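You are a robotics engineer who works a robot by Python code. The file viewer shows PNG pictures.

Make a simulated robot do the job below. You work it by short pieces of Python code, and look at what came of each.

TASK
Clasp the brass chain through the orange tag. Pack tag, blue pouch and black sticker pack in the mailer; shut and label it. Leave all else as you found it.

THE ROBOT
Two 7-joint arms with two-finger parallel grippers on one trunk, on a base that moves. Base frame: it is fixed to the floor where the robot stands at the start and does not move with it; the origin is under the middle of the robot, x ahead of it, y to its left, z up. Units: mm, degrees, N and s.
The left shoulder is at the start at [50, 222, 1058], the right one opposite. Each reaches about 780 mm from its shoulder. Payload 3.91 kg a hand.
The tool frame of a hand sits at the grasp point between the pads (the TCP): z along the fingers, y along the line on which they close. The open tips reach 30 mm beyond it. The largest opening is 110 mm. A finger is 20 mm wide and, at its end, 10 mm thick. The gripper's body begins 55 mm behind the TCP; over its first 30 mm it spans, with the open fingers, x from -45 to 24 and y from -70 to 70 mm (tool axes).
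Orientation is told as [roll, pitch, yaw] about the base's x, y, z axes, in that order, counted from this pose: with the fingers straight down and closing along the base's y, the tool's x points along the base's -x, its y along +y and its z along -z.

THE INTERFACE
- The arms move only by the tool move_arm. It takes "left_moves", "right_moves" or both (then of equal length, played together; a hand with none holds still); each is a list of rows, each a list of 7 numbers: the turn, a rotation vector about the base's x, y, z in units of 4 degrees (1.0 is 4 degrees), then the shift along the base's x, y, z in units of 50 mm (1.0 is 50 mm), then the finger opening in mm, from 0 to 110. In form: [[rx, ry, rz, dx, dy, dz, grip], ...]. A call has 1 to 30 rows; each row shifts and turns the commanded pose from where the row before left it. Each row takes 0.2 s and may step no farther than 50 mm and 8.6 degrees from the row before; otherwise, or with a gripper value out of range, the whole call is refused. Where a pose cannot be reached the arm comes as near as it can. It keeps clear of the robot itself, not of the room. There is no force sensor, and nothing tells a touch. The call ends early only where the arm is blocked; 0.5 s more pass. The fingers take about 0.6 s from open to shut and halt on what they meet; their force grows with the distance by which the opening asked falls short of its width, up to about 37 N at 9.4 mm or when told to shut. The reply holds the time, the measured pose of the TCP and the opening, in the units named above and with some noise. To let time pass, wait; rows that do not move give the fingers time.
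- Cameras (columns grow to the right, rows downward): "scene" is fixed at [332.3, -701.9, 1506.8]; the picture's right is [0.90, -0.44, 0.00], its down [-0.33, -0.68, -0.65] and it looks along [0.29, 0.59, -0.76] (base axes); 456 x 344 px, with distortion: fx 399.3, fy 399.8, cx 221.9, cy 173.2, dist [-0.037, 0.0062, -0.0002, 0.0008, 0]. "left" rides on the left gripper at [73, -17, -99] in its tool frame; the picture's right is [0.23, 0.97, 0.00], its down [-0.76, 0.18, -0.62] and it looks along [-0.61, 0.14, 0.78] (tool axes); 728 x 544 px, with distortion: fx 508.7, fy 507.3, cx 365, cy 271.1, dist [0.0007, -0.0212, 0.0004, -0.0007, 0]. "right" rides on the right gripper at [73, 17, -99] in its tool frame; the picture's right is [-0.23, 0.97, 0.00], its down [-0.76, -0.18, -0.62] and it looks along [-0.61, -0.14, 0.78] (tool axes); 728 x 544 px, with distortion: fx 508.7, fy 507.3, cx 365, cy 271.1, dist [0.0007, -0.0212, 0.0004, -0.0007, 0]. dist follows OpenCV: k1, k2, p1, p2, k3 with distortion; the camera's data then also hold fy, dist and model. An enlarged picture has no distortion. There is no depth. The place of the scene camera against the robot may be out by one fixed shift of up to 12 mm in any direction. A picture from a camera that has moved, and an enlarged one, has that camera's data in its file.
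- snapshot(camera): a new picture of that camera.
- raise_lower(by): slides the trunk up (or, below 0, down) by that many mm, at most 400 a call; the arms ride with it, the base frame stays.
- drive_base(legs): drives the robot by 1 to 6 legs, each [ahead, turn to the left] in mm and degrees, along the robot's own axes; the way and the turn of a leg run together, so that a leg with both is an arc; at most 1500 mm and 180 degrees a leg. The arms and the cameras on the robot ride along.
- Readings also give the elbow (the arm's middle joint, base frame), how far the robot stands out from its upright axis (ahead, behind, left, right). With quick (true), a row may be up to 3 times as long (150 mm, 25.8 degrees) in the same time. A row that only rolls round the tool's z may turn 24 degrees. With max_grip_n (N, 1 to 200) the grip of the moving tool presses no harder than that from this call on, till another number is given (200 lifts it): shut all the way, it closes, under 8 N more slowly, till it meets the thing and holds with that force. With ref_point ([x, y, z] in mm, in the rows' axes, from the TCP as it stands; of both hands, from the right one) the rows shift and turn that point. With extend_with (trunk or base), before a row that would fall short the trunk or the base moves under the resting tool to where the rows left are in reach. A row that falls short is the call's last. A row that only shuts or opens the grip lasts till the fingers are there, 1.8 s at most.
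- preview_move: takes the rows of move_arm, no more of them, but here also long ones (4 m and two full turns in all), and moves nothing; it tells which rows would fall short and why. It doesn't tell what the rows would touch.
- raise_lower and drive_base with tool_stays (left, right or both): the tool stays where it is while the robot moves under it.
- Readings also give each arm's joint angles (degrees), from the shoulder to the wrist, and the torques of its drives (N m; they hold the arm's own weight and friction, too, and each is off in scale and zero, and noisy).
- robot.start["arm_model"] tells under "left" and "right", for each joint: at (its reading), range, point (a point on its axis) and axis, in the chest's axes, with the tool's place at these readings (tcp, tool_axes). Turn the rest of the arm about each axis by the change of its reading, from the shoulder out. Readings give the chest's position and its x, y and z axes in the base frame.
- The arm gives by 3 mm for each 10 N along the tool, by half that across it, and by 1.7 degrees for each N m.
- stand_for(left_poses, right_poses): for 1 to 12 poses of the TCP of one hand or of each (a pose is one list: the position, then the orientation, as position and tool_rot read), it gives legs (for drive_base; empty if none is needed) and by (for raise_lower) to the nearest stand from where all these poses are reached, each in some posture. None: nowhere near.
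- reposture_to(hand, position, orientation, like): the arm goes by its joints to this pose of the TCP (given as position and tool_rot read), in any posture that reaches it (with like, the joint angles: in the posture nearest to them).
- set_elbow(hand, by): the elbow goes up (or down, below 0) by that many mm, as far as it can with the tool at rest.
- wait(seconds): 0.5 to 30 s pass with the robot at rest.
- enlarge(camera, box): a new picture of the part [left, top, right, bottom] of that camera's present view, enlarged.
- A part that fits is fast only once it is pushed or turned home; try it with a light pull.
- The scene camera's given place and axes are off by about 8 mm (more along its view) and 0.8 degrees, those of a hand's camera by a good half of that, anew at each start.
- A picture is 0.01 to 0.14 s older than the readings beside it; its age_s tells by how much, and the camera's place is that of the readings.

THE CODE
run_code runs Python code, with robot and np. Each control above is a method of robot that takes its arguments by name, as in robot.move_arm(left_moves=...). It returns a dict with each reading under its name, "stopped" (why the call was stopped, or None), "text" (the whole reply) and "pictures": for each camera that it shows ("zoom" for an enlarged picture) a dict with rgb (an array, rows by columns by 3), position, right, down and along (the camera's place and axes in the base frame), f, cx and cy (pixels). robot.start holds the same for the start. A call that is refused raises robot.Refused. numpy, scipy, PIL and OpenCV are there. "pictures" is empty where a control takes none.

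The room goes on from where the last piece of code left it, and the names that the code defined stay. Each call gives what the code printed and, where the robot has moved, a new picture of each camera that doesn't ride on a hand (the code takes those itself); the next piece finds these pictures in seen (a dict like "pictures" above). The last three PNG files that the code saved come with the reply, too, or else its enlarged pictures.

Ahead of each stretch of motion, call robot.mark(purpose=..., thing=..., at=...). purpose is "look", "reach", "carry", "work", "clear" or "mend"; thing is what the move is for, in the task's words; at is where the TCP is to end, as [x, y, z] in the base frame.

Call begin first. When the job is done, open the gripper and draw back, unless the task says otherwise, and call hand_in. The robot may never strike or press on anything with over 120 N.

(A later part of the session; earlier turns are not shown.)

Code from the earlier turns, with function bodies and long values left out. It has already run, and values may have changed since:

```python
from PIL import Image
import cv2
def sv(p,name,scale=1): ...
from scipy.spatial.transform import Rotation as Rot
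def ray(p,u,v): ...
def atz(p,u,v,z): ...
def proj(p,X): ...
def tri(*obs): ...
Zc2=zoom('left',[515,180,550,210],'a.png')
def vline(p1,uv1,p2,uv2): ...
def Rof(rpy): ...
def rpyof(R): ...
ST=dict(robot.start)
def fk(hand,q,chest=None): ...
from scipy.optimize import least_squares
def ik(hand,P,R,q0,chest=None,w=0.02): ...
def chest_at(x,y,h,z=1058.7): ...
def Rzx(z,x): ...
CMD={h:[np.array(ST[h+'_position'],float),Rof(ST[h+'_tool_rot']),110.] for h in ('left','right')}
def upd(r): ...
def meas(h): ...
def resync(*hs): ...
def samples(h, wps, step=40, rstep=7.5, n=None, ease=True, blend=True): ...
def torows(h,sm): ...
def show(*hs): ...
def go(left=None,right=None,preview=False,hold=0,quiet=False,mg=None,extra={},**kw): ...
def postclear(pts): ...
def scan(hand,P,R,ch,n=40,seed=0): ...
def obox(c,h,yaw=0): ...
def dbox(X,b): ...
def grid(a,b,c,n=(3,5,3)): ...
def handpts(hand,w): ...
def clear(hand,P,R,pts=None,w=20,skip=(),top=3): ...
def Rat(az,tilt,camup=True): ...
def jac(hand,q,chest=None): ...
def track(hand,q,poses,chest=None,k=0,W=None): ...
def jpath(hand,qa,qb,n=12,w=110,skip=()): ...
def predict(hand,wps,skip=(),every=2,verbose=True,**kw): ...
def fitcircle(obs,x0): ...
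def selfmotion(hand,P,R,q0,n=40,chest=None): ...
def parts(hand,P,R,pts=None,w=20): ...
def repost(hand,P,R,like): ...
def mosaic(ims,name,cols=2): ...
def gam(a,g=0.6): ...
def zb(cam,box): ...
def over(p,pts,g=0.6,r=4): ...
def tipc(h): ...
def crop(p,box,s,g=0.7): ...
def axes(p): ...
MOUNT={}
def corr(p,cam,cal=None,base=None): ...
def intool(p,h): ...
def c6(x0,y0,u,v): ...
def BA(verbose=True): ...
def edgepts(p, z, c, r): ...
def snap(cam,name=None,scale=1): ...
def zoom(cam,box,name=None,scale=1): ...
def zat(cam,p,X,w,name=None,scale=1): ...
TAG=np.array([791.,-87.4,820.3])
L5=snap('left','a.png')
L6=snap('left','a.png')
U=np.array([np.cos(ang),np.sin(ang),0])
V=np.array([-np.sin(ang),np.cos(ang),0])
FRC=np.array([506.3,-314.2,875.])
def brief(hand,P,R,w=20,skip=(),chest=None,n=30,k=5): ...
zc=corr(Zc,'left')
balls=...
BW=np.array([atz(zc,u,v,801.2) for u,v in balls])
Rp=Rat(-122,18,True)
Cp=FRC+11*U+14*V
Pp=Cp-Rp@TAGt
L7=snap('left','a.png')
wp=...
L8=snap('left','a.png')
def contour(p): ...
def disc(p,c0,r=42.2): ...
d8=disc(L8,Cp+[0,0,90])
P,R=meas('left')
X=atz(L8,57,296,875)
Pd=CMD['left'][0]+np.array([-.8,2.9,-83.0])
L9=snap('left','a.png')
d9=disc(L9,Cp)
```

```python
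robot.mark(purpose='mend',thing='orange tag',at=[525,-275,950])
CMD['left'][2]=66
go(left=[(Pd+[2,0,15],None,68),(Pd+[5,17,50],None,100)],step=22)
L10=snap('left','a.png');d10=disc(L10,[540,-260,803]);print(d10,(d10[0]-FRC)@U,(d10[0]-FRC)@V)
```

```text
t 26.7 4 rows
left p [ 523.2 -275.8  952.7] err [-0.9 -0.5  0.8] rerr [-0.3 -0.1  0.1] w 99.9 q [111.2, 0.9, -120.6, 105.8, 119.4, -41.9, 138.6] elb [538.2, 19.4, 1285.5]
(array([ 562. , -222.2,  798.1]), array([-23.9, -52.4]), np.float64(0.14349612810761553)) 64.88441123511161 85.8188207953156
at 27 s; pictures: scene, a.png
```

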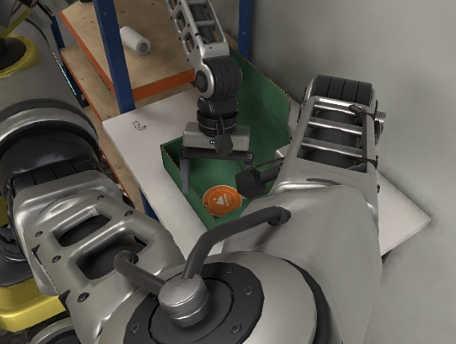

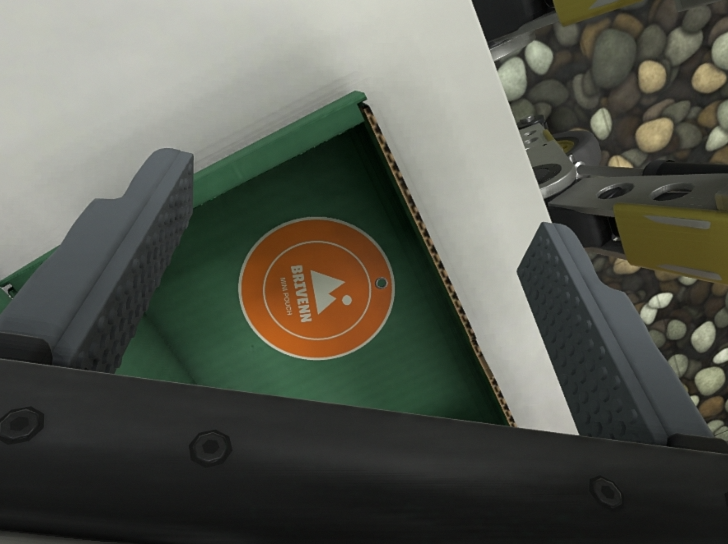

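```python
def bx(X): return np.array([(X-FRC)@U,(X-FRC)@V,X[2]])
Zt10=zoom('left',[215,205,425,365],'a.png')
e=[tuple(x) for x in contour(Zt10)[::20]]
for z in (802,804,806): 
    X=np.array([atz(Zt10,u,v,z) for u,v in e]);s=least_squares(lambda c:np.linalg.norm(X[:,:2]-c[:2],axis=1)-c[2],[550,-230,42]);print(z,s.x,np.abs(s.fun).max(),bx(np.r_[s.x[:2],z]))
print('hole',tri((L9,400.5,350),(L10,381,283.5)),atz(L10,381,283.5,804))
for uv in [(364,106),(513,425),(366,96),(10,290)]: print(uv,bx(atz(L10,*uv,874)))
Zc10=zoom('left',[320,70,420,145],'b.png')
Zs10=zoom('scene',[195,175,255,235],'c.png',2)
```

```text
802 [ 563.2 -219.2   42.3] 0.1494753602306247 [ 66.4  88.7 802. ]
804 [ 562.9 -219.9   42. ] 0.1483549630772103 [ 66.  88. 804.]
806 [ 562.5 -220.7   41.7] 0.1472345659758787 [ 65.5  87.2 806. ]
hole (array([ 528. , -206.2,  791.6]), array([0.3, 0.3])) [ 527.7 -211.5  804. ]
(364, 106) [  1.2   4.7 874. ]
(513, 425) [  1.1 166.2 874. ]
(366, 96) [ -1.    1.9 874. ]
(10, 290) [158.    4.9 874. ]
at 27 s; pictures: a.png, b.png, c.png
```

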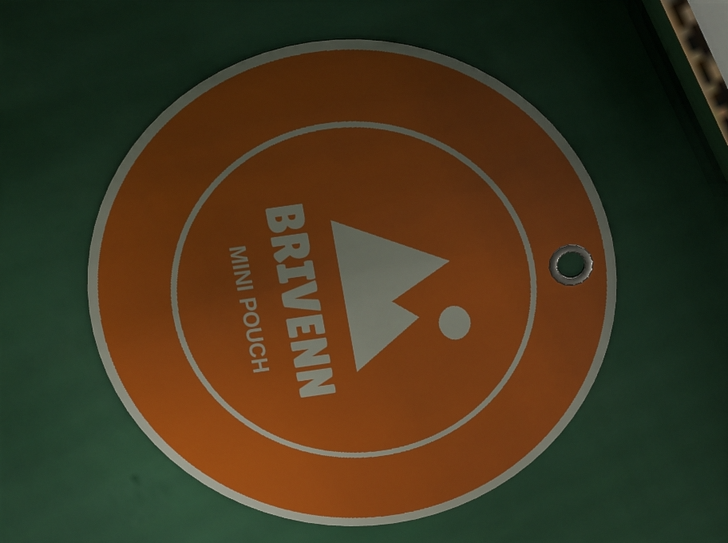

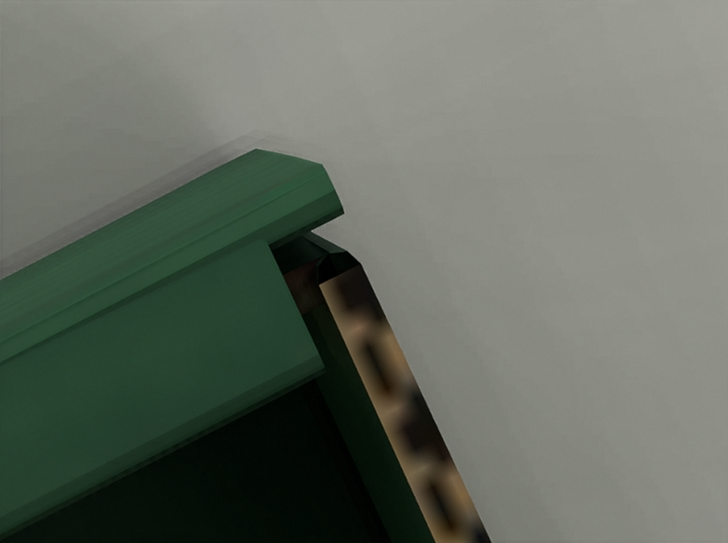

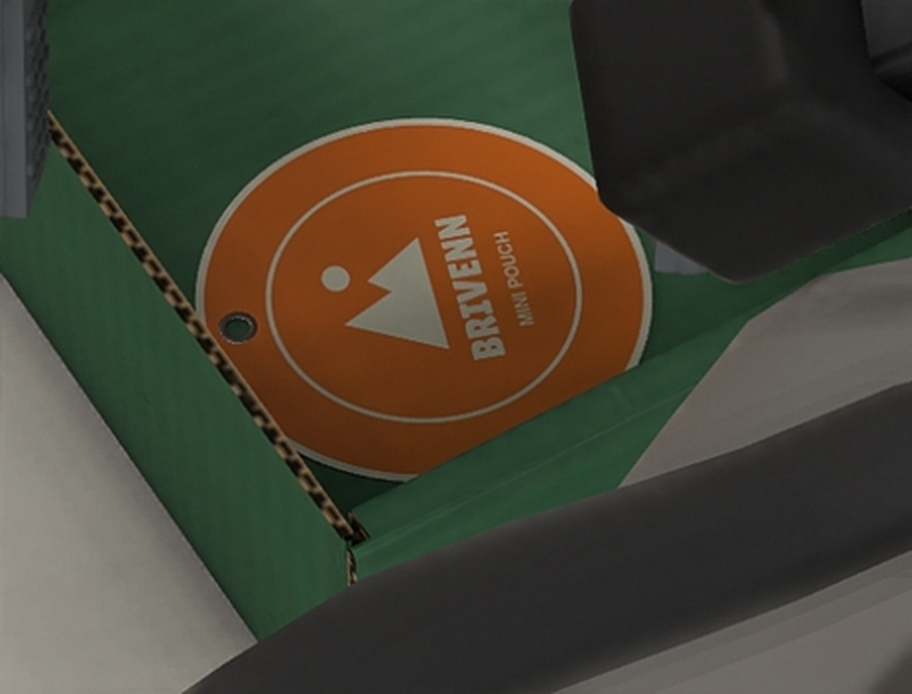

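```python
_samples=samples
def samples(h,wps,**kw):
    out=_samples(h,wps,**kw);g=CMD[h][2];fin=out[-1][2];res=[]
    for P,R,x in out:      # no grip changes under 3 mm
        if abs(x-g)>=4 and abs(fin-x)>=4: g=round(x,1)
        elif abs(fin-x)<4 and abs(x-g)>1e-6: g=fin
        res.append((P,R,g))
    return res
def toolpose(p,h):
    r=p['raw'];R=axes(r)@MOUNT[h][1].T;return r['position']-R@MOUNT[h][0],R
for p,rd in ((L5,[787.6,-82.9,873.5]),(L6,[790.9,-81.7,840.2]),(L7,[787.6,-88.2,948.9]),(L8,[520.1,-294.4,983.2]),(L9,[522.3,-291.8,905.1]),(L10,[523.2,-275.8,952.7])): print(toolpose(p,'left')[0]-rd)
def rays_tool(p,h,uv):
    q=corr(intool(p['raw'],h),h);return [ray(q,u,v) for u,v in uv]
T2=np.array([563.1,-219.4,803.])
Rv=Rof([0,0,6])
wp=[(T2+[-10,-8,135],Rof([0,5,30]),None),(T2+[0,0,105],Rv,97),(T2+[0,0,42],None,None)]
predict('left',wp,skip=(('finger','box'),('finger','table')))
robot.mark(purpose='mend',thing='orange tag',at=list(map(float,T2+[0,0,30])))
go(left=wp,step=30)
L11=snap('left','a.png')
def discT(p,h,r=42.2):
    q=corr(intool(p['raw'],h),h);q['rgb']=p['rgb'];uv=contour(p);uv=uv[uv[:,1]<350+uv[:,0]*0.115-8][::4]
    rs=[ray(q,u,v) for u,v in uv];o=rs[0][0];D=np.array([d for _,d in rs])
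    def f(x):
        n=np.array([x[3],x[4],1.]);X=o+D*(((x[:3]-o)@n)/(D@n))[:,None];return np.linalg.norm(X-x[:3],axis=1)-r
    s=least_squares(f,np.r_[0,0,35,0,0],loss='soft_l1',f_scale=.2);return np.round(s.x[:3],2).tolist(),np.round(np.degrees(np.arctan(s.x[3:])),2).tolist(),round(np.abs(s.fun).mean(),3)
print(discT(L6,'left'),discT(L7,'left'),discT(L8,'left'),discT(L11,'left'),sep='\n')
```

```text
[0.5 0.8 0.4]
[-2.  -0.8 -0.6]
[0.5 0.8 0.5]
[1.4 0.1 0.5]
[-0.8 -1.  -0.7]
[ 0.5  1.  -1.1]
0 [ 527.9 -268.9  950.1] q [ 111.    1. -121.  105.  119.  -44.  135.] elb [ 535.   18. 1286.] [(30, 'body', 'lid'), (30, 'body', 'wings')] 
2 [ 542.  -245.7  943.3] q [ 111.    1. -122.  104.  116.  -50.  122.] elb [ 535.   19. 1286.] [(22, 'body', 'lid'), (23, 'body', 'wings')] 
4 [ 554.  -227.3  933.6] q [ 111.    0. -123.  103.  111.  -53.  111.] elb [ 536.   16. 1285.] [(22, 'body', 'lid'), (23, 'body', 'wings')] 
6 [ 560.5 -221.5  915.9] q [ 109.   -1. -125.  103.  106.  -52.  100.] elb [ 539.   12. 1276.] [(25, 'body', 'lid'), (26, 'body', 'wings')] 
8 [ 563.1 -219.4  862.9] q [ 103.   -4. -130.  100.   99.  -48.   97.] elb [ 546.   -3. 1243.] [(28, 'body', 'lid'), (28, 'body', 'wings')] 
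9 [ 563.1 -219.4  845. ] q [ 101.   -5. -132.   98.   97.  -47.   97.] elb [ 548.   -8. 1231.] [(25, 'body', 'box'), (28, 'body', 'lid')] 
left 10 rows, worst (21, 'body', 'lid')
t 29.3 11 rows
left p [ 563.5 -218.1  845.1] err [0.4 1.3 0.1] rerr [ 0.1 -0.1  0.1] w 97.6 q [99.0, -3.4, -130.0, 97.9, 95.0, -49.1, 97.8] elb [548.2, -3.6, 1222.5]
([5.13, -3.26, 24.04], [-47.27, 19.96], np.float64(0.067))
([5.15, -3.27, 24.04], [-47.3, 20.05], np.float64(0.068))
([1.18, -0.35, 25.11], [-22.2, -0.62], np.float64(0.065))
([1.01, -1.69, 42.55], [-0.04, -0.31], np.float64(0.077))
at 29 s; pictures: scene, a.png
```

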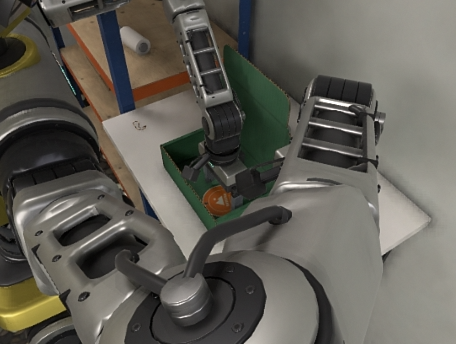

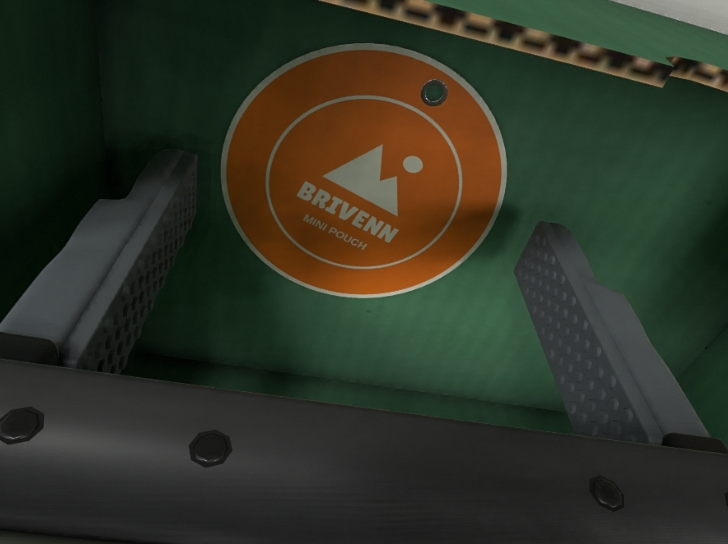

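```python
def rel(h,d): return CMD[h][0]+CMD[h][1]@np.array(d,float)
print(ST['left_joint torques'])
go(left=[(rel('left',[1,-1.7,8]),None,None),(rel('left',[1,-1.7,14.6]),None,None)],n=3,ease=False)
print(ST['left_joint torques'])
L12=snap('left','a.png');print(discT(L12,'left'))
mosaic([gam(zoom('left',[150,140,270,230])['rgb']),gam(zoom('left',[470,205,590,295])['rgb'])],'b.png')
```

```text
[12.95, 0.83, 5.8, -0.65, -0.16, -0.01, -0.1]
t 30.4 3 rows
left p [ 562.8 -220.7  832.2] err [0.5 0.5 1.8] rerr [ 0.1 -0.2  0.1] w 97.6 q [94.8, -2.5, -128.4, 96.4, 91.0, -51.2, 98.5] elb [552.5, 5.5, 1202.7]
[10.65, 0.02, 4.39, -0.08, -0.19, 0.1, -0.27]
([-0.45, 0.79, 30.13], [-0.14, -0.06], np.float64(0.08))
at 30 s; pictures: scene, a.png, b.png
```

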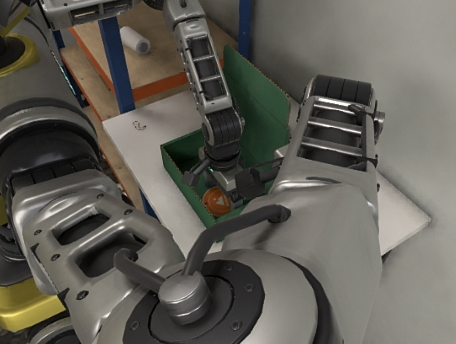

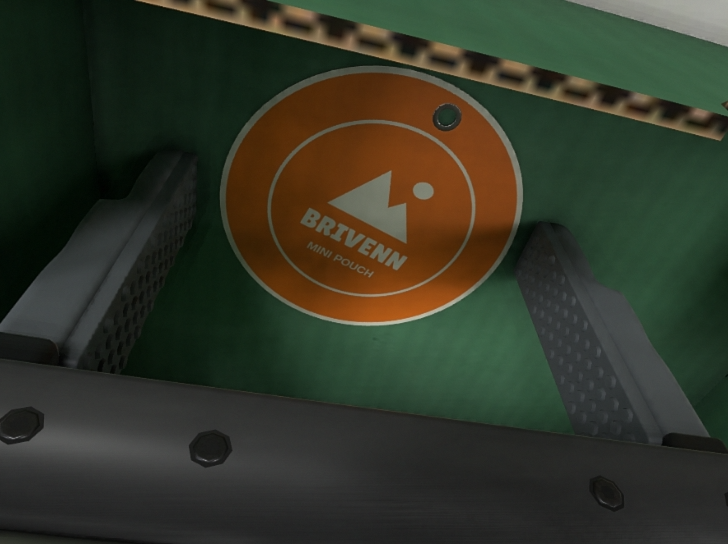

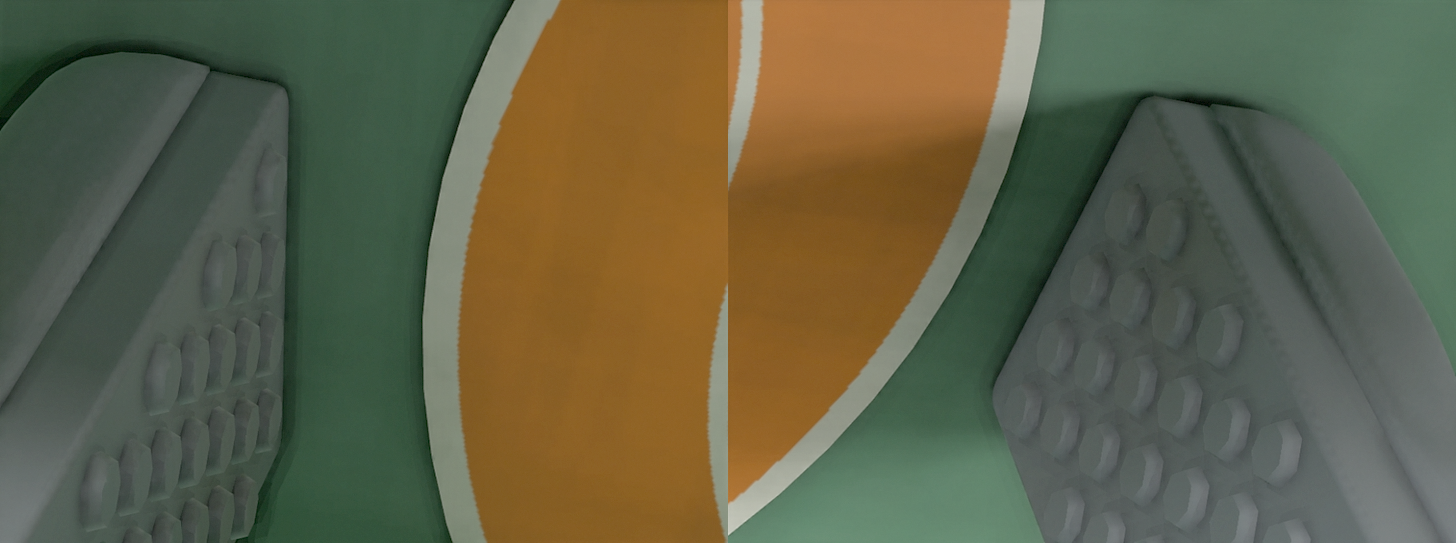

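```python
go(left=[(None,None,0)])
L13=snap('left');print(discT(L13,'left'))
if 85<ST['left_width']<89:
    go(left=[(rel('left',[0,0,-3]),None,None),(rel('left',[0,0,-12]),None,None)],n=2,ease=False)
    L14=snap('left','a.png');print(discT(L14,'left'))
```

```text
t 31.3 1 rows
left p [ 561.9 -221.2  833. ] err [-0.4 -0.   2.6] rerr [ 0.1 -0.2  0. ] w 86.6 q [94.8, -2.6, -128.3, 96.3, 91.0, -51.2, 98.4] elb [552.5, 5.5, 1202.7]
([4.13, -1.93, 35.99], [-62.4, 24.3], np.float64(0.245))
t 32.1 2 rows
left p [ 561.8 -220.1  841.4] err [-0.5  1.1 -1. ] rerr [ 0.1 -0.2  0. ] w 86.6 q [96.0, -1.8, -127.5, 97.7, 91.5, -51.9, 98.6] elb [550.1, 6.2, 1209.5]
([3.05, -1.24, 37.17], [-61.76, 22.43], np.float64(0.587))
at 32 s; pictures: scene, a.png
```

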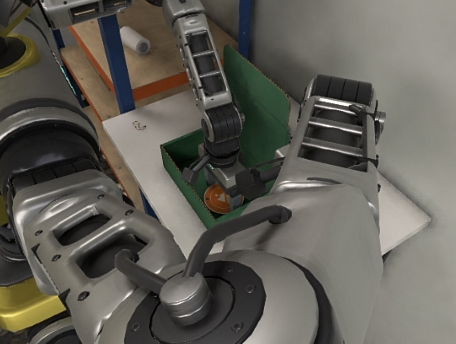

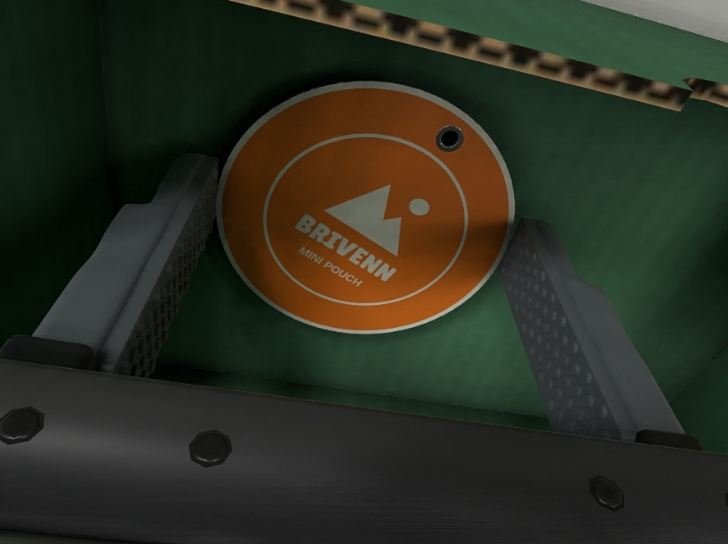

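```python
def discT(p,h,r=42.2,x0=(0,0,30,0,0)):
    q=corr(intool(p['raw'],h),h);q['rgb']=p['rgb']
    a=p['rgb'].astype(float);m=((a[...,0]-a[...,2])>0.5*a[...,0])&(a[...,0]>25)&(a[...,1]<0.68*a[...,0])
    m=cv2.morphologyEx(m.astype(np.uint8),cv2.MORPH_OPEN,np.ones((3,3)))
    cs,_=cv2.findContours(m,cv2.RETR_EXTERNAL,cv2.CHAIN_APPROX_NONE);uv=max(cs,key=cv2.contourArea)[:,0].astype(float)[::4]
    rs=[ray(q,u,v) for u,v in uv];o=rs[0][0];D=np.array([d for _,d in rs]);out=[]
    def f(x):
        n=np.array([np.tan(x[3]),np.tan(x[4]),1.]);X=o+D*(((x[:3]-o)@n)/(D@n))[:,None];return np.linalg.norm(X-x[:3],axis=1)-r
    for a0 in (0,.3):
        s=least_squares(f,np.array([0,0,30,a0,0]),loss='soft_l1',f_scale=.2,x_scale=[1,1,1,.01,.01],bounds=([-30,-30,0,-.6,-.25],[30,30,90,1,.25]));out.append((round(float(np.abs(s.fun).mean()),3),np.round(s.x[:3],2).tolist(),np.round(np.degrees(s.x[3:]),2).tolist()))
    return min(out)
for p in (L6,L7,L8,L11,L12,L13,L14): print(discT(p,'left'))
mosaic([gam(L13['rgb'])[40:380,160:600],gam(L14['rgb'])[40:380,160:600]],'b.png')
```

```text
(0.068, [0.31, -0.41, 20.54], [-18.12, 0.06])
(0.068, [0.33, -0.39, 20.53], [-18.07, -0.01])
(0.065, [1.18, -0.35, 25.11], [-22.2, -0.62])
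(0.077, [1.01, -1.69, 42.55], [-0.04, -0.31])
(0.078, [-0.45, 0.78, 30.14], [-0.15, -0.06])
(0.083, [-4.07, -0.1, 29.88], [-0.15, 0.09])
(0.083, [-4.48, -0.08, 29.95], [-0.24, 0.17])
at 32 s; pictures: b.png
```

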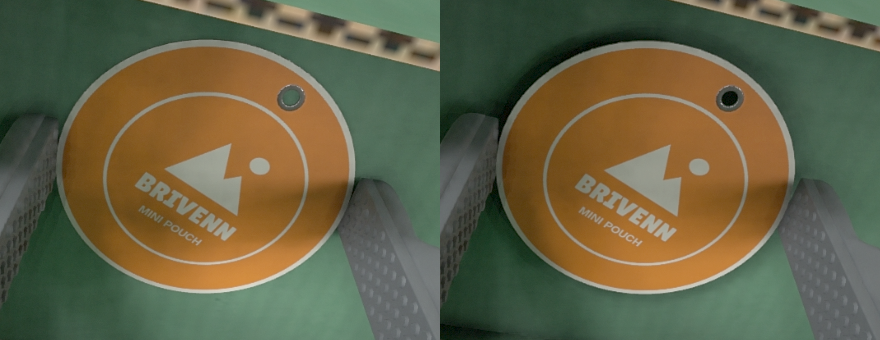

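```python
o,d=rays_tool(L14,'left',[(449.5,138)])[0];ht=o+d*(29.9-o[2])/d[2];ct=np.array([-4.5,-.1,29.95])
hv=Rv@(ht-ct);al=np.degrees(np.arctan2(hv[1],hv[0]))%360-5.9;print('hole in tool',ht,'alpha',al)
FRC=FRC+2.5*V
Rq=Rof([0,0,6+200-al]);Cq=FRC+12*U+15*V
Pq=Cq-Rq@ct;Pq[2]=905;print(Pq)
P0=CMD['left'][0]
wp=[(np.r_[P0[:2],900],None,None),(np.r_[P0[:2]*.8+Pq[:2]*.2,914],Rof([0,0,16]),None),(Pq+[0,0,8],Rq,None),(Pq,None,None)]
predict('left',wp,skip=(('finger','box'),('finger','table')),verbose=False)
robot.mark(purpose='mend',thing='orange tag',at=list(map(float,Pq)))
go(left=wp,step=18,rstep=6)
L15=snap('left','a.png');print(discT(L15,'left'))
```

```text
hole in tool [28.9 15.3 29.9] alpha 155.3048764596329
[ 513.5 -299.   905. ]
left 9 rows, worst (29, 'body', 'lid')
t 35.0 13 rows
left p [ 512.9 -297.9  904.3] err [-0.6  1.1 -0.7] rerr [ 0.2 -0.1  0.1] w 86.6 q [104.6, -13.9, -119.2, 98.1, 101.5, -56.6, 151.2] elb [538.1, -59.5, 1249.4]
(0.081, [-4.45, -0.1, 28.63], [0.5, -0.47])
at 35 s; pictures: scene, a.png
```

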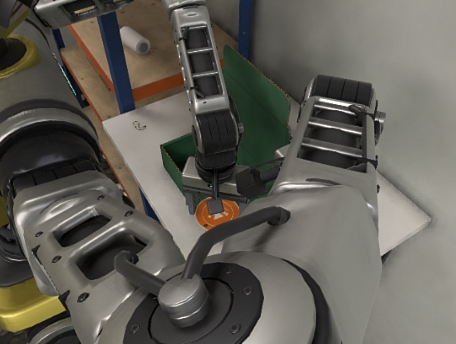

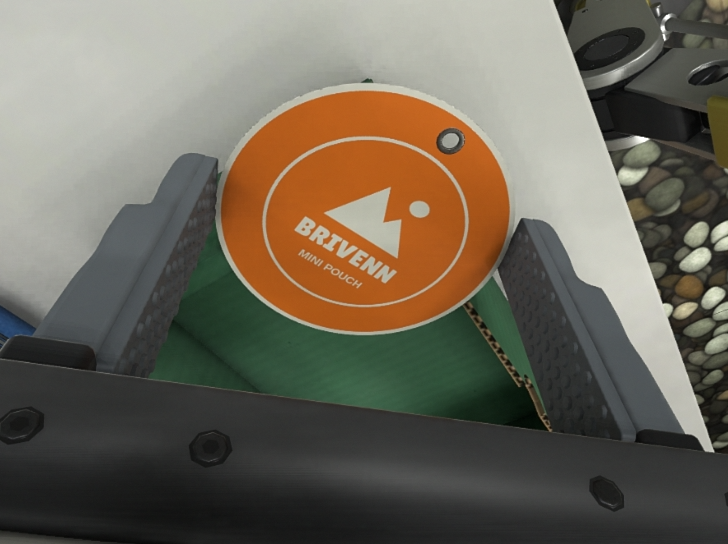

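```python
robot.mark(purpose='clear',thing='orange tag',at=list(map(float,Pq+[0,10,60])))
CMD['left'][2]=100
go(left=[(None,None,100)],n=1)
go(left=[(Pq+[0,0,20],None,None),(Pq+[0,10,60],None,None)],step=25)
L16=snap('left','a.png');d=discT(L16,'left');print(d)
P,R=toolpose(L16,'left');print('tag',P+R@np.array(d[1]),bx(P+R@np.array(d[1])))
for az,tl in ((55,20),(70,20),(85,20)):
    Rk=Rat(az,tl,False);Pk=np.r_[BW[17,:2],800]-Rk@np.array([10,0,30.])
    print('pinch',az,Pk);brief('right',Pk,Rk,10,(('finger','table'),),k=3,n=20)
```

```text
t 35.6 1 rows
left p [ 513.  -297.8  904.3] err [-0.5  1.2 -0.7] rerr [ 0.2 -0.1  0.1] w 99.8 q [104.6, -13.9, -119.2, 98.1, 101.5, -56.5, 151.2] elb [538.1, -59.5, 1249.4]
t 36.8 4 rows
left p [ 513.5 -288.3  964.9] err [-0.   0.7 -0.1] rerr [ 0.2 -0.1  0.1] w 99.8 q [111.7, -8.7, -112.4, 102.8, 107.5, -61.7, 149.1] elb [531.5, -34.0, 1287.6]
(0.093, [2.84, -6.32, 89.54], [1.31, -1.27])
tag [ 518.4 -293.5  875.1] [ 14.2  16.8 875.1]
pinch 55 [461.2 114.4 831.6]
pinch 70 [461.4 114.3 831.6]
pinch 85 [461.6 114.2 831.6]
at 37 s; pictures: scene, a.png
```

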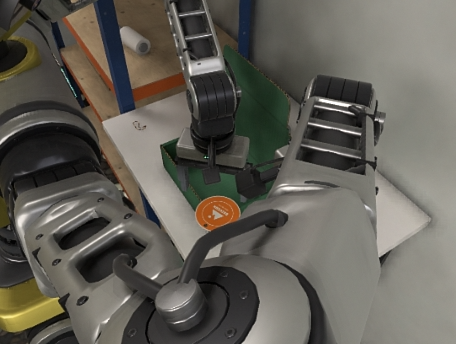

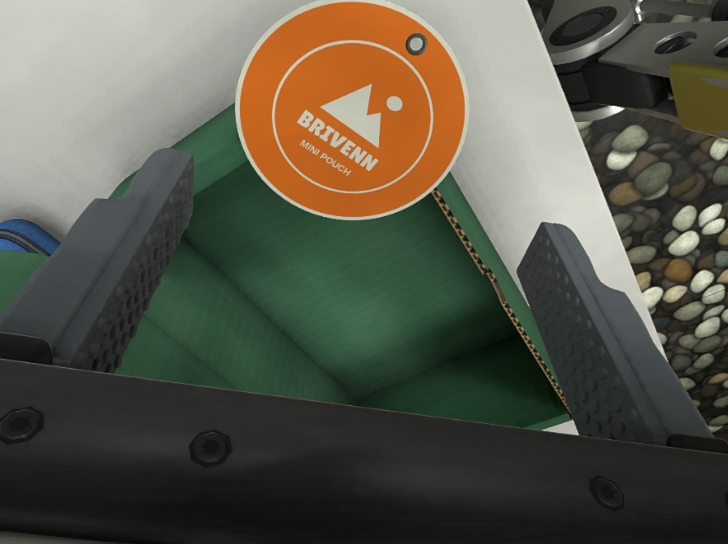

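```python
HOLE=atz(L16,416,44.5,875.3);print('hole',HOLE,bx(HOLE))
for az,tl in ((55,20),(70,30),(90,35),(110,25)):
    Rk=Rat(az,tl,False);Pk=np.r_[BW[17,:2],800]-Rk@np.array([10,0,30.])
    print('pinch',az,tl,robot.stand_for(right_poses=[list(map(float,np.r_[Pk,rpyof(Rk)]))])['text'].replace('\n',' '))
    for hd in (4.5,15,25):
        o=scan('right',Pk,Rk,chest_at(220,-216,hd,1187),n=8);print('  ',hd,len(o),[np.round(a[0]) for a in o[:1]])
for az,tl in ((45,20),(55,20)):
    Rk=Rat(az,tl,False);Pk=np.r_[BW[17,:2],800]-Rk@np.array([10,0,30.])
    print('left pinch',az,robot.stand_for(left_poses=[list(map(float,np.r_[Pk,rpyof(Rk)]))])['text'].replace('\n',' '))
    for q in selfmotion('left',Pk,Rk,[20,60,-70,135,20,-90,110],n=16)[::3]: print('   ',np.round(q),np.round(fk('left',q)[2][3]),clear('left',Pk,Rk,fk('left',q)[2],10,(('finger','table'),),2))
for h,az,tl in (('left',-58,58),('left',-45,55),('right',58,55),('right',50,60)):
    Rb=Rat(az,tl,False);Pb=HOLE*[1,1,0]+[0,0,826]-Rb@np.array([10,0,30.])
    print('B',h,az,robot.stand_for(**{h+'_poses':[list(map(float,np.r_[Pb,rpyof(Rb)]))]})['text'].replace('\n',' '))
```

```text
hole [ 485.4 -309.2  875.3] [-20.2   4.7 875.3]
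pinch 55 20 legs: [[0.0, -56.3], [-270.4, 0.0], [0.0, 56.3]] by: 0.0
   4.5 0 []
   15 0 []
   25 4 [array([ 29., -22., -62.,  73.,   4., -89.,  36.])]
pinch 70 30 legs: [[0.0, -56.3], [-270.4, 0.0], [0.0, 56.3]] by: 0.0
   4.5 0 []
   15 4 [array([ 24., -22., -67.,  75.,   6., -75.,  17.])]
   25 4 [array([ 12., -22., -51.,  84.,  -8., -78.,   7.])]
pinch 90 35 legs: [[0.0, -71.6], [-237.2, 0.0], [0.0, 71.6]] by: 0.0
   4.5 4 [array([ 38., -22., -82.,  69.,  36., -60.,  -1.])]
   15 4 [array([ 16., -22., -54.,  78.,  11., -72., -18.])]
   25 5 [array([  8., -22., -41.,  87.,   2., -75., -23.])]
pinch 110 25 legs: [[0.0, -63.4], [-167.7, 0.0], [0.0, 63.4]] by: -100.0
   4.5 0 []
   15 2 [array([ 38., -22., -67.,  65.,  37., -76., -25.])]
   25 2 [array([ 22., -22., -44.,  75.,  16., -86., -35.])]
left pinch 45 legs: [] by: 0.0
    [  87.   72. -138.  138.   29.  -71.  127.] [ 334.  297. 1167.] [(21, 'body', 'post'), (21, 'fore', 'post')]
    [  68.   76. -117.  138.   28.  -74.  121.] [ 309.  300. 1146.] [(21, 'body', 'post'), (29, 'fore', 'post')]
    [ 48.  78. -95. 138.  28. -76. 116.] [ 292.  300. 1130.] [(21, 'body', 'post'), (35, 'fore', 'post')]
    [ 27.  77. -73. 138.  27. -78. 112.] [ 276.  299. 1115.] [(21, 'body', 'post'), (40, 'body', 'rack')]
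    [  8.  75. -52. 138.  26. -81. 107.] [ 256.  294. 1096.] [(21, 'body', 'post'), (40, 'body', 'rack')]
    [-10.  68. -31. 138.  24. -85.  99.] [ 228.  281. 1065.] [(21, 'body', 'post'), (40, 'body', 'rack')]
    [-22.  54. -14. 138.  19. -90.  85.] [ 186.  244. 1015.] [(21, 'body', 'post'), (40, 'body', 'rack')]
    [-26.  36.  -3. 138.  12. -95.  66.] [152. 176. 962.] [(21, 'body', 'post'), (40, 'body', 'rack')]
    [-26.  17.   5. 138.   3. -98.  47.] [141.  89. 923.] [(21, 'body', 'post'), (40, 'body', 'rack')]
left pinch 55 legs: [] by: 0.0
    [  92.   67. -143.  137.   33.  -72.  140.] [ 360.  289. 1176.] [(8, 'fore', 'post'), (24, 'elbow', 'post')]
    [  74.   73. -122.  137.   32.  -77.  132.] [ 329.  296. 1148.] [(20, 'fore', 'post'), (27, 'body', 'post')]
    [  54.   75. -100.  137.   31.  -80.  127.] [ 307.  298. 1128.] [(27, 'body', 'post'), (27, 'fore', 'post')]
    [ 34.  75. -79. 137.  30. -83. 122.] [ 289.  296. 1109.] [(27, 'body', 'post'), (34, 'fore', 'post')]
    [ 14.  73. -57. 137.  28. -86. 117.] [ 268.  291. 1088.] [(27, 'body', 'post'), (41, 'fore', 'post')]
    [ -4.  67. -36. 137.  25. -90. 109.] [ 240.  278. 1057.] [(27, 'body', 'post'), (44, 'body', 'rack')]
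    [-17.  54. -19. 137.  20. -95.  95.] [ 200.  244. 1010.] [(27, 'body', 'post'), (44, 'body', 'rack')]
    [ -23.   37.   -7.  137.   11. -100.   78.] [166. 180. 959.] [(27, 'body', 'post'), (44, 'body', 'rack')]
    [ -24.   18.    2.  137.    0. -102.   58.] [152.  97. 921.] [(27, 'body', 'post'), (44, 'body', 'rack')]
    [ -22.   -0.    9.  137.  -10. -100.   39.] [161.   5. 904.] [(27, 'body', 'post'), (44, 'body', 'rack')]
B left -58 legs: [] by: 0.0
B left -45 legs: [] by: 0.0
B right 58 legs: [] by: 0.0
B right 50 legs: [] by: 0.0
at 37 s; pictures: scene
```

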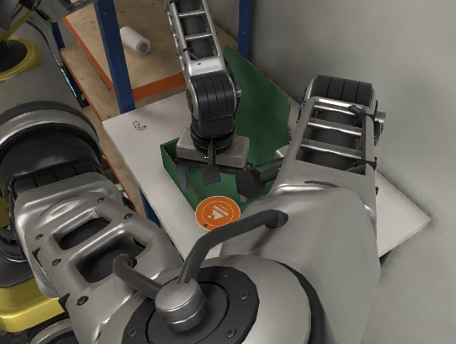

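```python
robot.mark(purpose='reach',thing='brass chain',at=[461,114,832])
r=upd(robot.drive_base(legs=[[-130,0]])); resync(); print(r['text'])
Rk=Rat(45,20,False);Pk=np.r_[BW[17,:2],800]-Rk@np.array([10,0,30.])
CMD['left'][2]=100
wp=[([400,-150,975],Rat(50,12,False),60),([425,60,930],Rk,20),(Pk-Rk[:,2]*45,None,8)]
predict('left',wp,skip=(('finger','table'),),every=1)
```

```text
t: 38.4
left_position: [385.8, -298.7, 963.9]
left_tool_rot: [0.0, -0.2, 50.7]
left_width: 99.8
left_joint angles: [111.6, -8.8, -112.4, 102.7, 107.5, -61.7, 149.1]
left_joint torques: [10.52, 2.71, 6.23, -1.67, -0.12, -0.05, -0.16]
left_elbow: [405.5, -43.9, 1288.7]
right_position: [426.1, -503.5, 1077.1]
right_tool_rot: [0.1, -0.2, 4.3]
right_width: 59.9
right_joint angles: [-7.0, 122.3, 12.0, 130.3, 117.4, -72.5, 41.4]
right_joint torques: [5.88, 7.56, 3.91, -2.67, 0.04, 0.04, 0.08]
right_elbow: [218.5, -688.1, 1341.4]
trunk travel left (down, up): [-428.0, 54.0]
robot x, y, heading: [88.3, -225.0, 4.3]
stands out: [388.0, 293.0, 293.0, 546.0]
chest position: [92.7, -226.1, 1185.1]
chest axes: [[0.9971, 0.0764, 0.0004], [-0.0764, 0.9971, 0.0], [-0.0004, 0.0, 1.0]]
0 [ 387.7 -278.6  965.4] q [ 113.   -6. -113.  106.  107.  -62.  150.] elb [ 402.  -30. 1293.] [(89, 'finger', 'box'), (148, 'elbow', 'post')] 
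1 [ 391.2 -242.1  968.1] q [ 116.   -2. -116.  112.  105.  -62.  150.] elb [ 398.   -7. 1306.] [(88, 'finger', 'box'), (126, 'elbow', 'post')] 
2 [ 394.7 -205.6  970.9] q [ 118.    3. -118.  117.  102.  -62.  150.] elb [ 392.   16. 1318.] [(88, 'finger', 'box'), (106, 'elbow', 'post')] 
3 [ 398.2 -169.1  972.7] q [ 121.    7. -121.  122.   99.  -62.  150.] elb [ 385.   39. 1328.] [(87, 'elbow', 'post'), (87, 'finger', 'box')] 
4 [ 402.1 -133.   970.3] q [ 122.   12. -125.  126.   96.  -62.  149.] elb [ 377.   63. 1333.] [(69, 'elbow', 'post'), (82, 'finger', 'box')] 
5 [406.3 -97.2 963.7] q [ 123.   17. -130.  130.   91.  -61.  148.] elb [ 368.   90. 1333.] [(53, 'elbow', 'post'), (70, 'upper', 'post')] 
6 [410.5 -61.5 956. ] q [ 124.   22. -135.  132.   85.  -60.  145.] elb [ 358.  116. 1332.] [(42, 'elbow', 'post'), (59, 'upper', 'post')] 
7 [414.8 -25.8 948.4] q [ 125.   27. -141.  134.   79.  -59.  142.] elb [ 345.  142. 1329.] [(41, 'elbow', 'post'), (58, 'upper', 'post')] 
8 [419.    9.9 940.7] q [ 127.   33. -147.  135.   74.  -58.  139.] elb [ 329.  167. 1324.] [(49, 'elbow', 'post'), (66, 'upper', 'post')] 
9 [424.2  44.  930.8] q [ 123.   43. -147.  134.   67.  -62.  132.] elb [ 307.  210. 1293.] [(67, 'elbow', 'post'), (77, 'fore', 'post')] 
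10 [432.9  71.8 912.3] q [ 119.   50. -147.  131.   61.  -63.  126.] elb [ 291.  234. 1267.] [(68, 'body', 'post'), (73, 'fore', 'post')] 
11 [444.6  94.  886.2] q [ 114.   53. -147.  126.   58.  -60.  122.] elb [ 287.  242. 1247.] [(45, 'body', 'post'), (62, 'fore', 'post')] 
12 [450.2 103.6 873.9] q [ 112.   53. -147.  123.   56.  -59.  121.] elb [ 287.  244. 1239.] [(35, 'body', 'post'), (55, 'body', 'rack')] 
left 13 rows, worst (35, 'body', 'post')
at 38 s; pictures: scene
```

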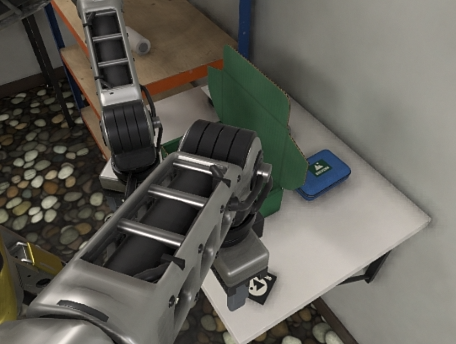

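```python
robot.mark(purpose='reach',thing='brass chain',at=list(map(float,Pk)))
wp=[([400,-150,975],Rat(50,12,False),60),([425,60,930],Rk,20),(Pk-Rk[:,2]*35,None,8)]
go(left=wp,step=36)
L17=snap('left','a.png')
Z17=zat('left',L17,BW.mean(0),200,'b.png')
Z17c=zat('left',L17,[487,88,801.5],90,'c.png')
```

```text
t 41.6 14 rows
left p [453.8 105.6 864. ] err [ 1.2 -0.4 -0.5] rerr [-0.1  0.3  0.1] w 52.0 q [92.7, 62.1, -124.4, 121.5, 52.4, -68.9, 112.3] elb [262.1, 267.4, 1181.8]
at 42 s; pictures: scene, a.png, b.png, c.png
```

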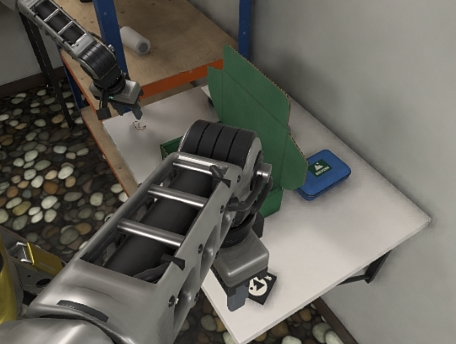

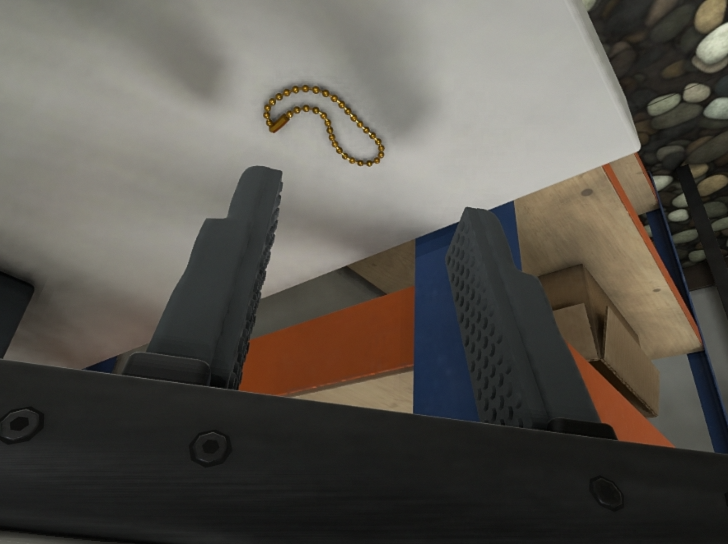

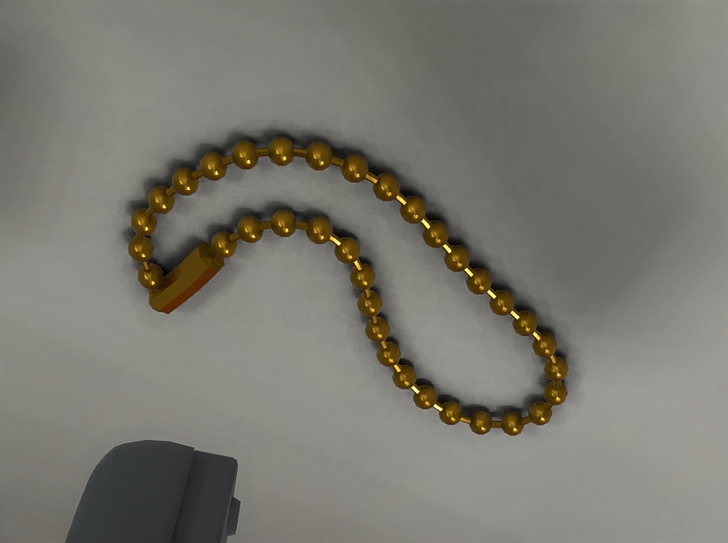

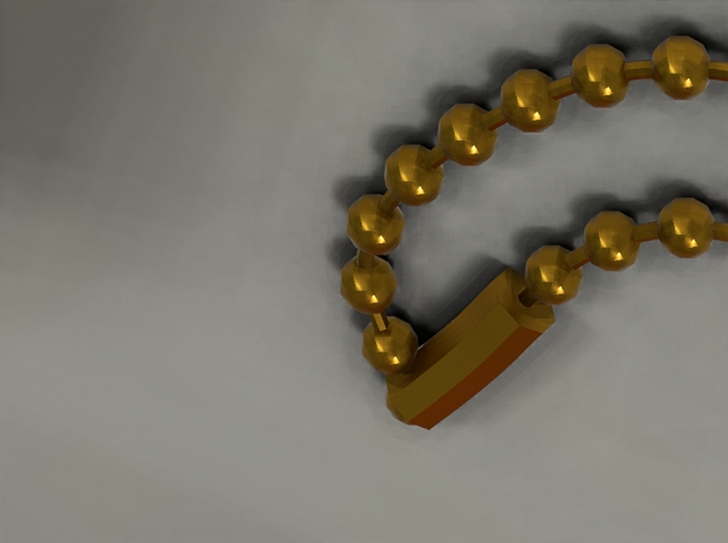

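```python
Z17d=zoom('left',[255,108,295,138])
im=gam(Z17d['rgb'],0.5);Image.fromarray(im).resize((1456,1086),Image.LANCZOS).save('a.png')
Image.fromarray(gam(Zc2['rgb'],0.5)[150:450,200:520]).resize((1280,1200),Image.LANCZOS).save('b.png')
L18=snap('left','c.png')
```

```text
at 44 s; pictures: a.png, b.png, c.png
```

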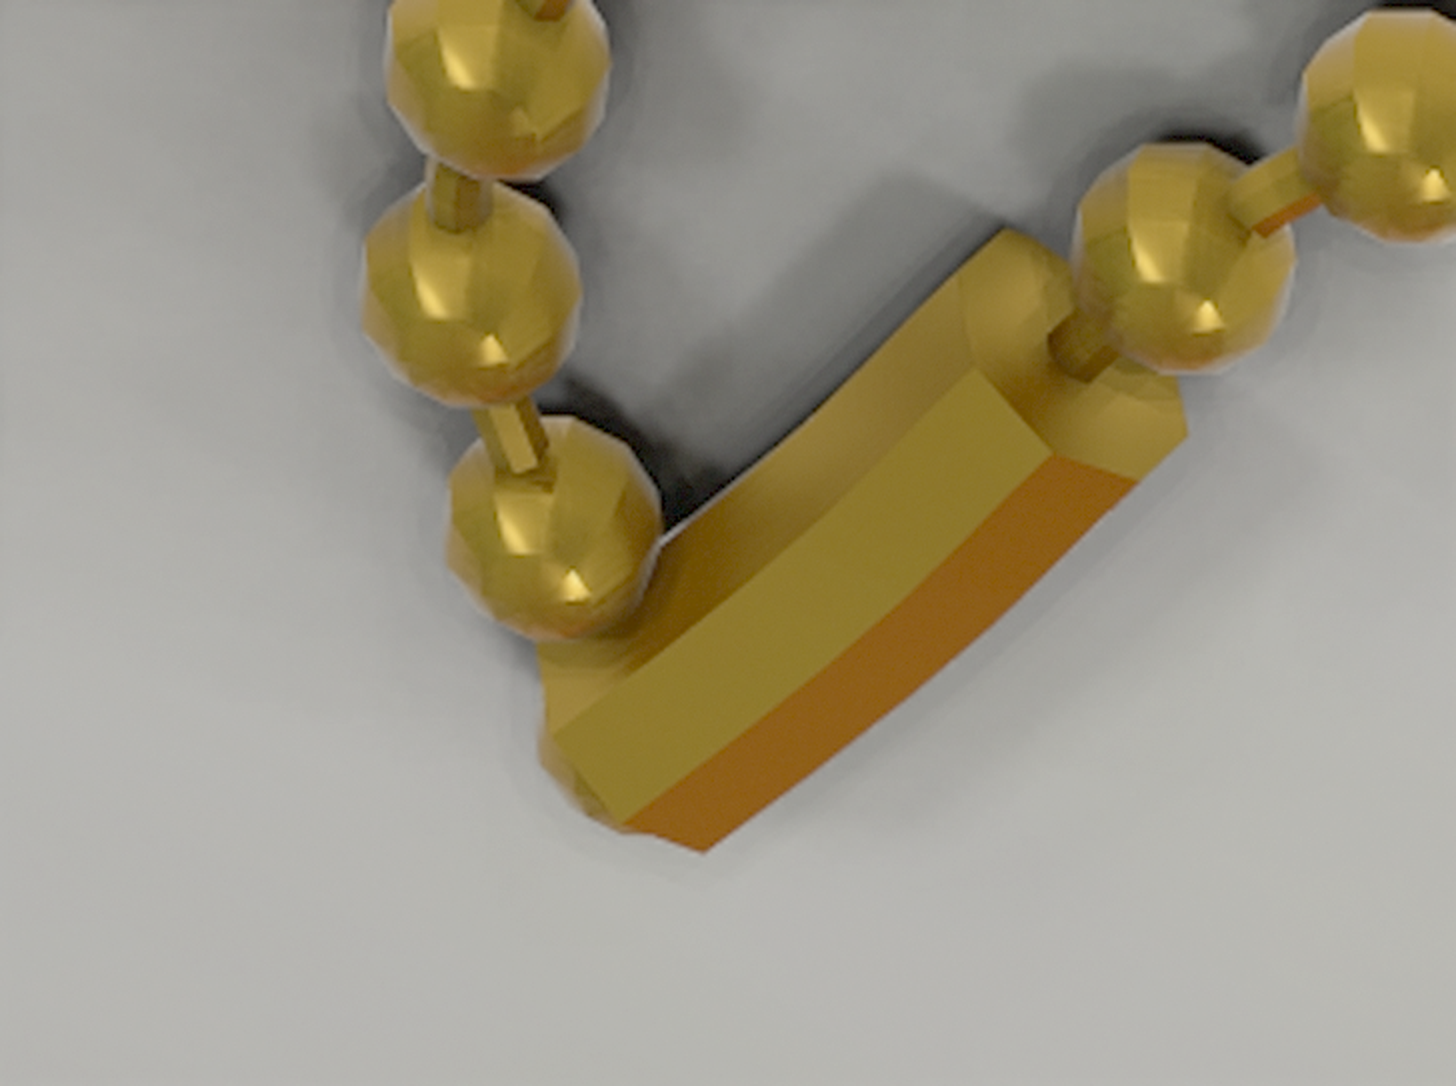

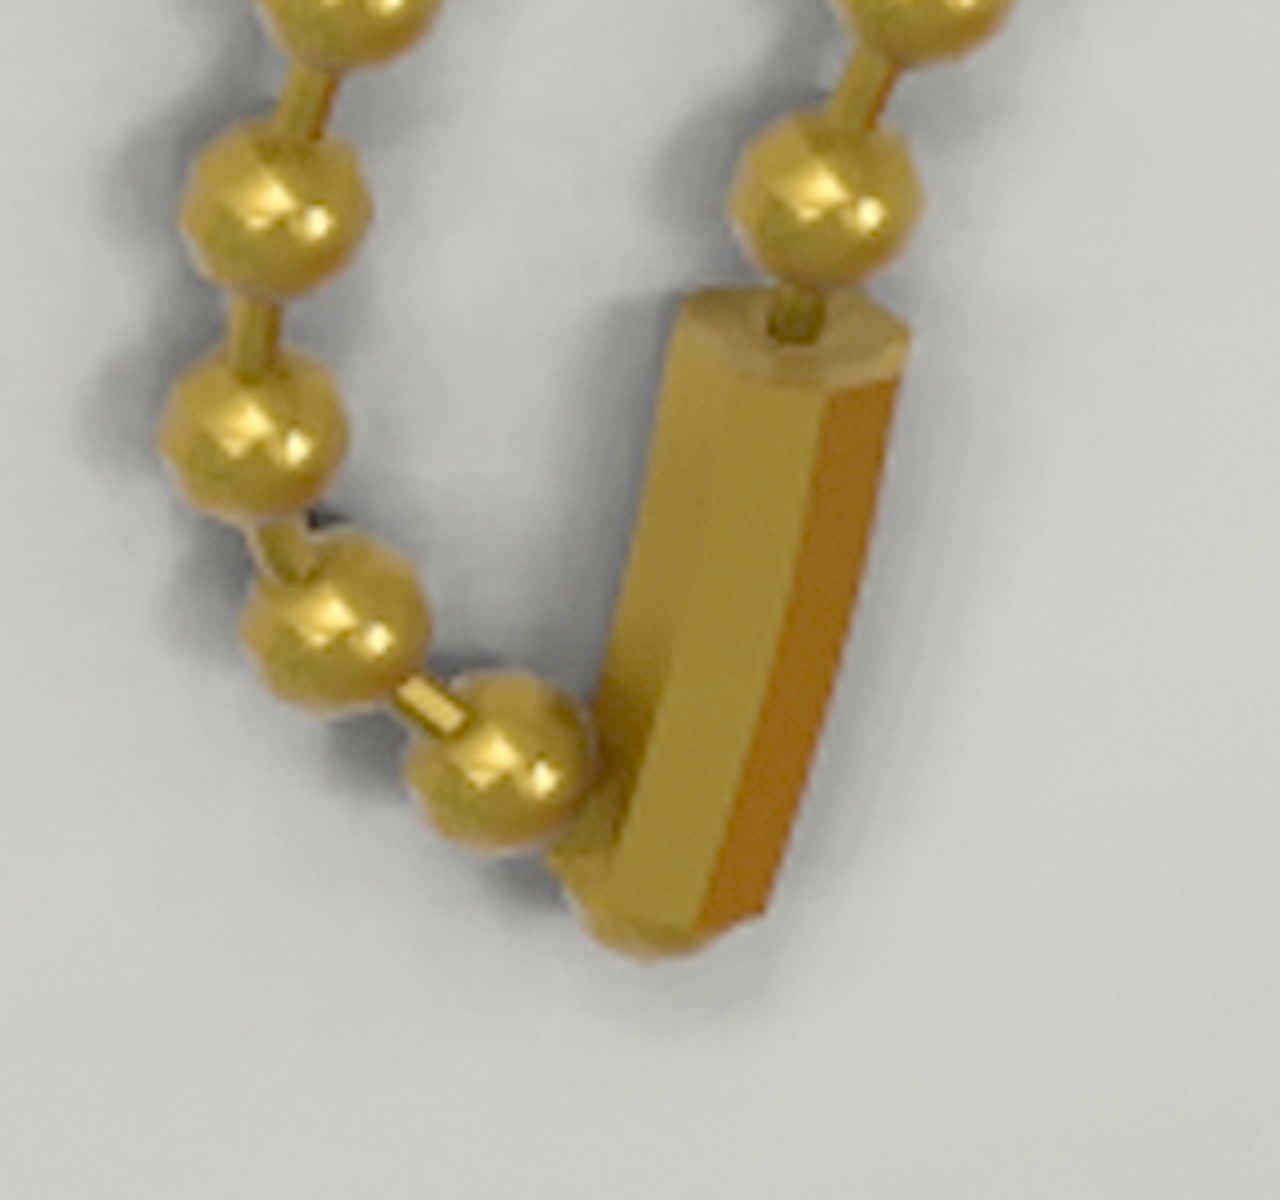

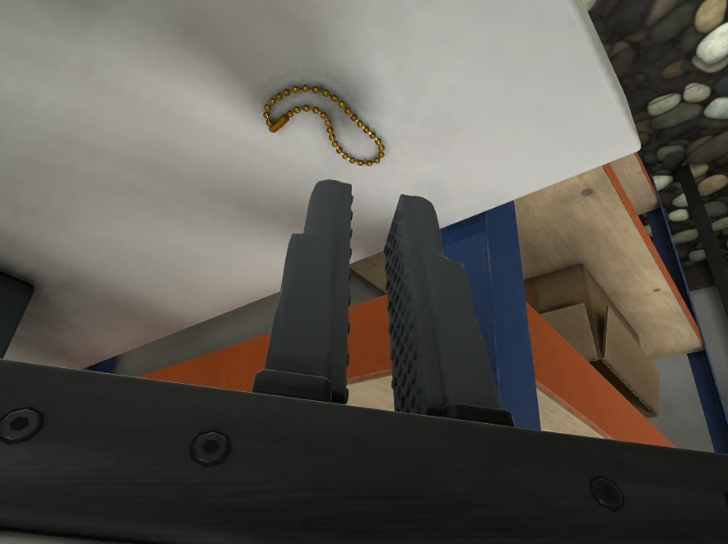

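```python
from scipy import ndimage as ndi
def brass(p):
    a=p['rgb'].astype(float);return ndi.binary_fill_holes(((a[...,0]-a[...,2])>0.42*a[...,0])&(a[...,0]>25))
def refine(p,uv,rad):
    m=brass(p);dt=ndi.gaussian_filter(ndi.distance_transform_edt(m),1.5);out=[]
    for u,v in uv:
        r=int(rad*.7);u,v=int(round(u)),int(round(v));s=dt[max(v-r,0):v+r+1,max(u-r,0):u+r+1];j,i=np.unravel_index(s.argmax(),s.shape)
        w=np.clip(s-s.max()+1.5,0,None);cj,ci=ndi.center_of_mass(w);out.append((max(u-r,0)+ci,max(v-r,0)+cj))
    return np.array(out)
b17=[(224,245),(250,229),(283,222),(319,229),(346,249),(362,275),(370,302),(377,328),(388,353),(403,376),(425,396),(450,412),(481,421),(511,423),(539,412),(554,391),(555,368),(544,344),(524,322),(502,301),(479,280),(457,257),(435,233),(412,209),(386,186),(355,167),(319,155),(281,151),(245,154),(212,165),(185,180),(160,199),(143,221),(140,248),(149,275)]
b17=refine(Z17,b17,12);b0=refine(zc,balls,9)
BW=np.array([atz(zc,u,v,801.2) for u,v in b0])
def tcam(p,h): q=corr(intool(p['raw'],h),h);q['rgb']=p['rgb'];return q
def pnp(p,h,X,uv,wrot=1.):
    # tool pose in the frame of the points X, with the read orientation as a prior
    q=tcam(p,h);P0,R0=toolpose(p,h)
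    def f(x):
        R=Rot.from_rotvec(np.radians(x[3:])).as_matrix()@R0;Y=(X-(P0+x[:3]))@R
        return np.r_[np.ravel([proj(q,y) for y in Y]-np.array(uv))*508.7/p['f']/.25,x[3:]/.15*wrot]
    s=least_squares(f,np.zeros(6));x=s.x
    return P0+x[:3],Rot.from_rotvec(np.radians(x[3:])).as_matrix()@R0,x,np.sqrt((s.fun**2).mean())
P,R,x,e=pnp(Z17,'left',BW,b17);print(P,x,e,'corner',P+R@np.array([10,0,30.]))
import matplotlib;matplotlib.use('Agg');import matplotlib.pyplot as plt
def plan(c,az,w,tilt=20):
    a=np.radians(az);d=np.array([np.cos(a),np.sin(a)]);n=np.array([-d[1],d[0]]);t=np.radians(tilt)
    for s in (1,-1):
        Q=np.array([c+d*i+n*s*j for i,j in ((-2.4*np.tan(t),w/2),(2.4/np.tan(t),w/2),(2.4/np.tan(t),w/2+10),(-2.4*np.tan(t),w/2+10),(-2.4*np.tan(t),w/2))]);plt.plot(*Q.T)
plt.figure(figsize=(7,7))
for i,b in enumerate(BW): plt.gca().add_patch(plt.Circle(b[:2],1.2));plt.text(b[0],b[1],str(i+1),fontsize=7)
a=np.radians(45);d45=np.array([np.cos(a),np.sin(a)])
cpin=(BW[16,:2]+BW[17,:2])/2-d45*1.6
plan(cpin,45,6);plt.axis('equal');plt.grid();plt.savefig('a.png',dpi=90);plt.close();print(cpin)
```

```text
[453.1 104.9 864.6] [-1.  -0.8  0.2 -0.3 -0.4 -0. ] 2.578108639863645 corner [453.7 105.4 832.9]
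Traceback (most recent call last):
  File "code46", line 24, in <module>
    import matplotlib;matplotlib.use('Agg');import matplotlib.pyplot as plt
    ^^^^^^^^^^^^^^^^^
ModuleNotFoundError: No module named 'matplotlib'
at 44 s; pictures: none, as the robot has not moved
```

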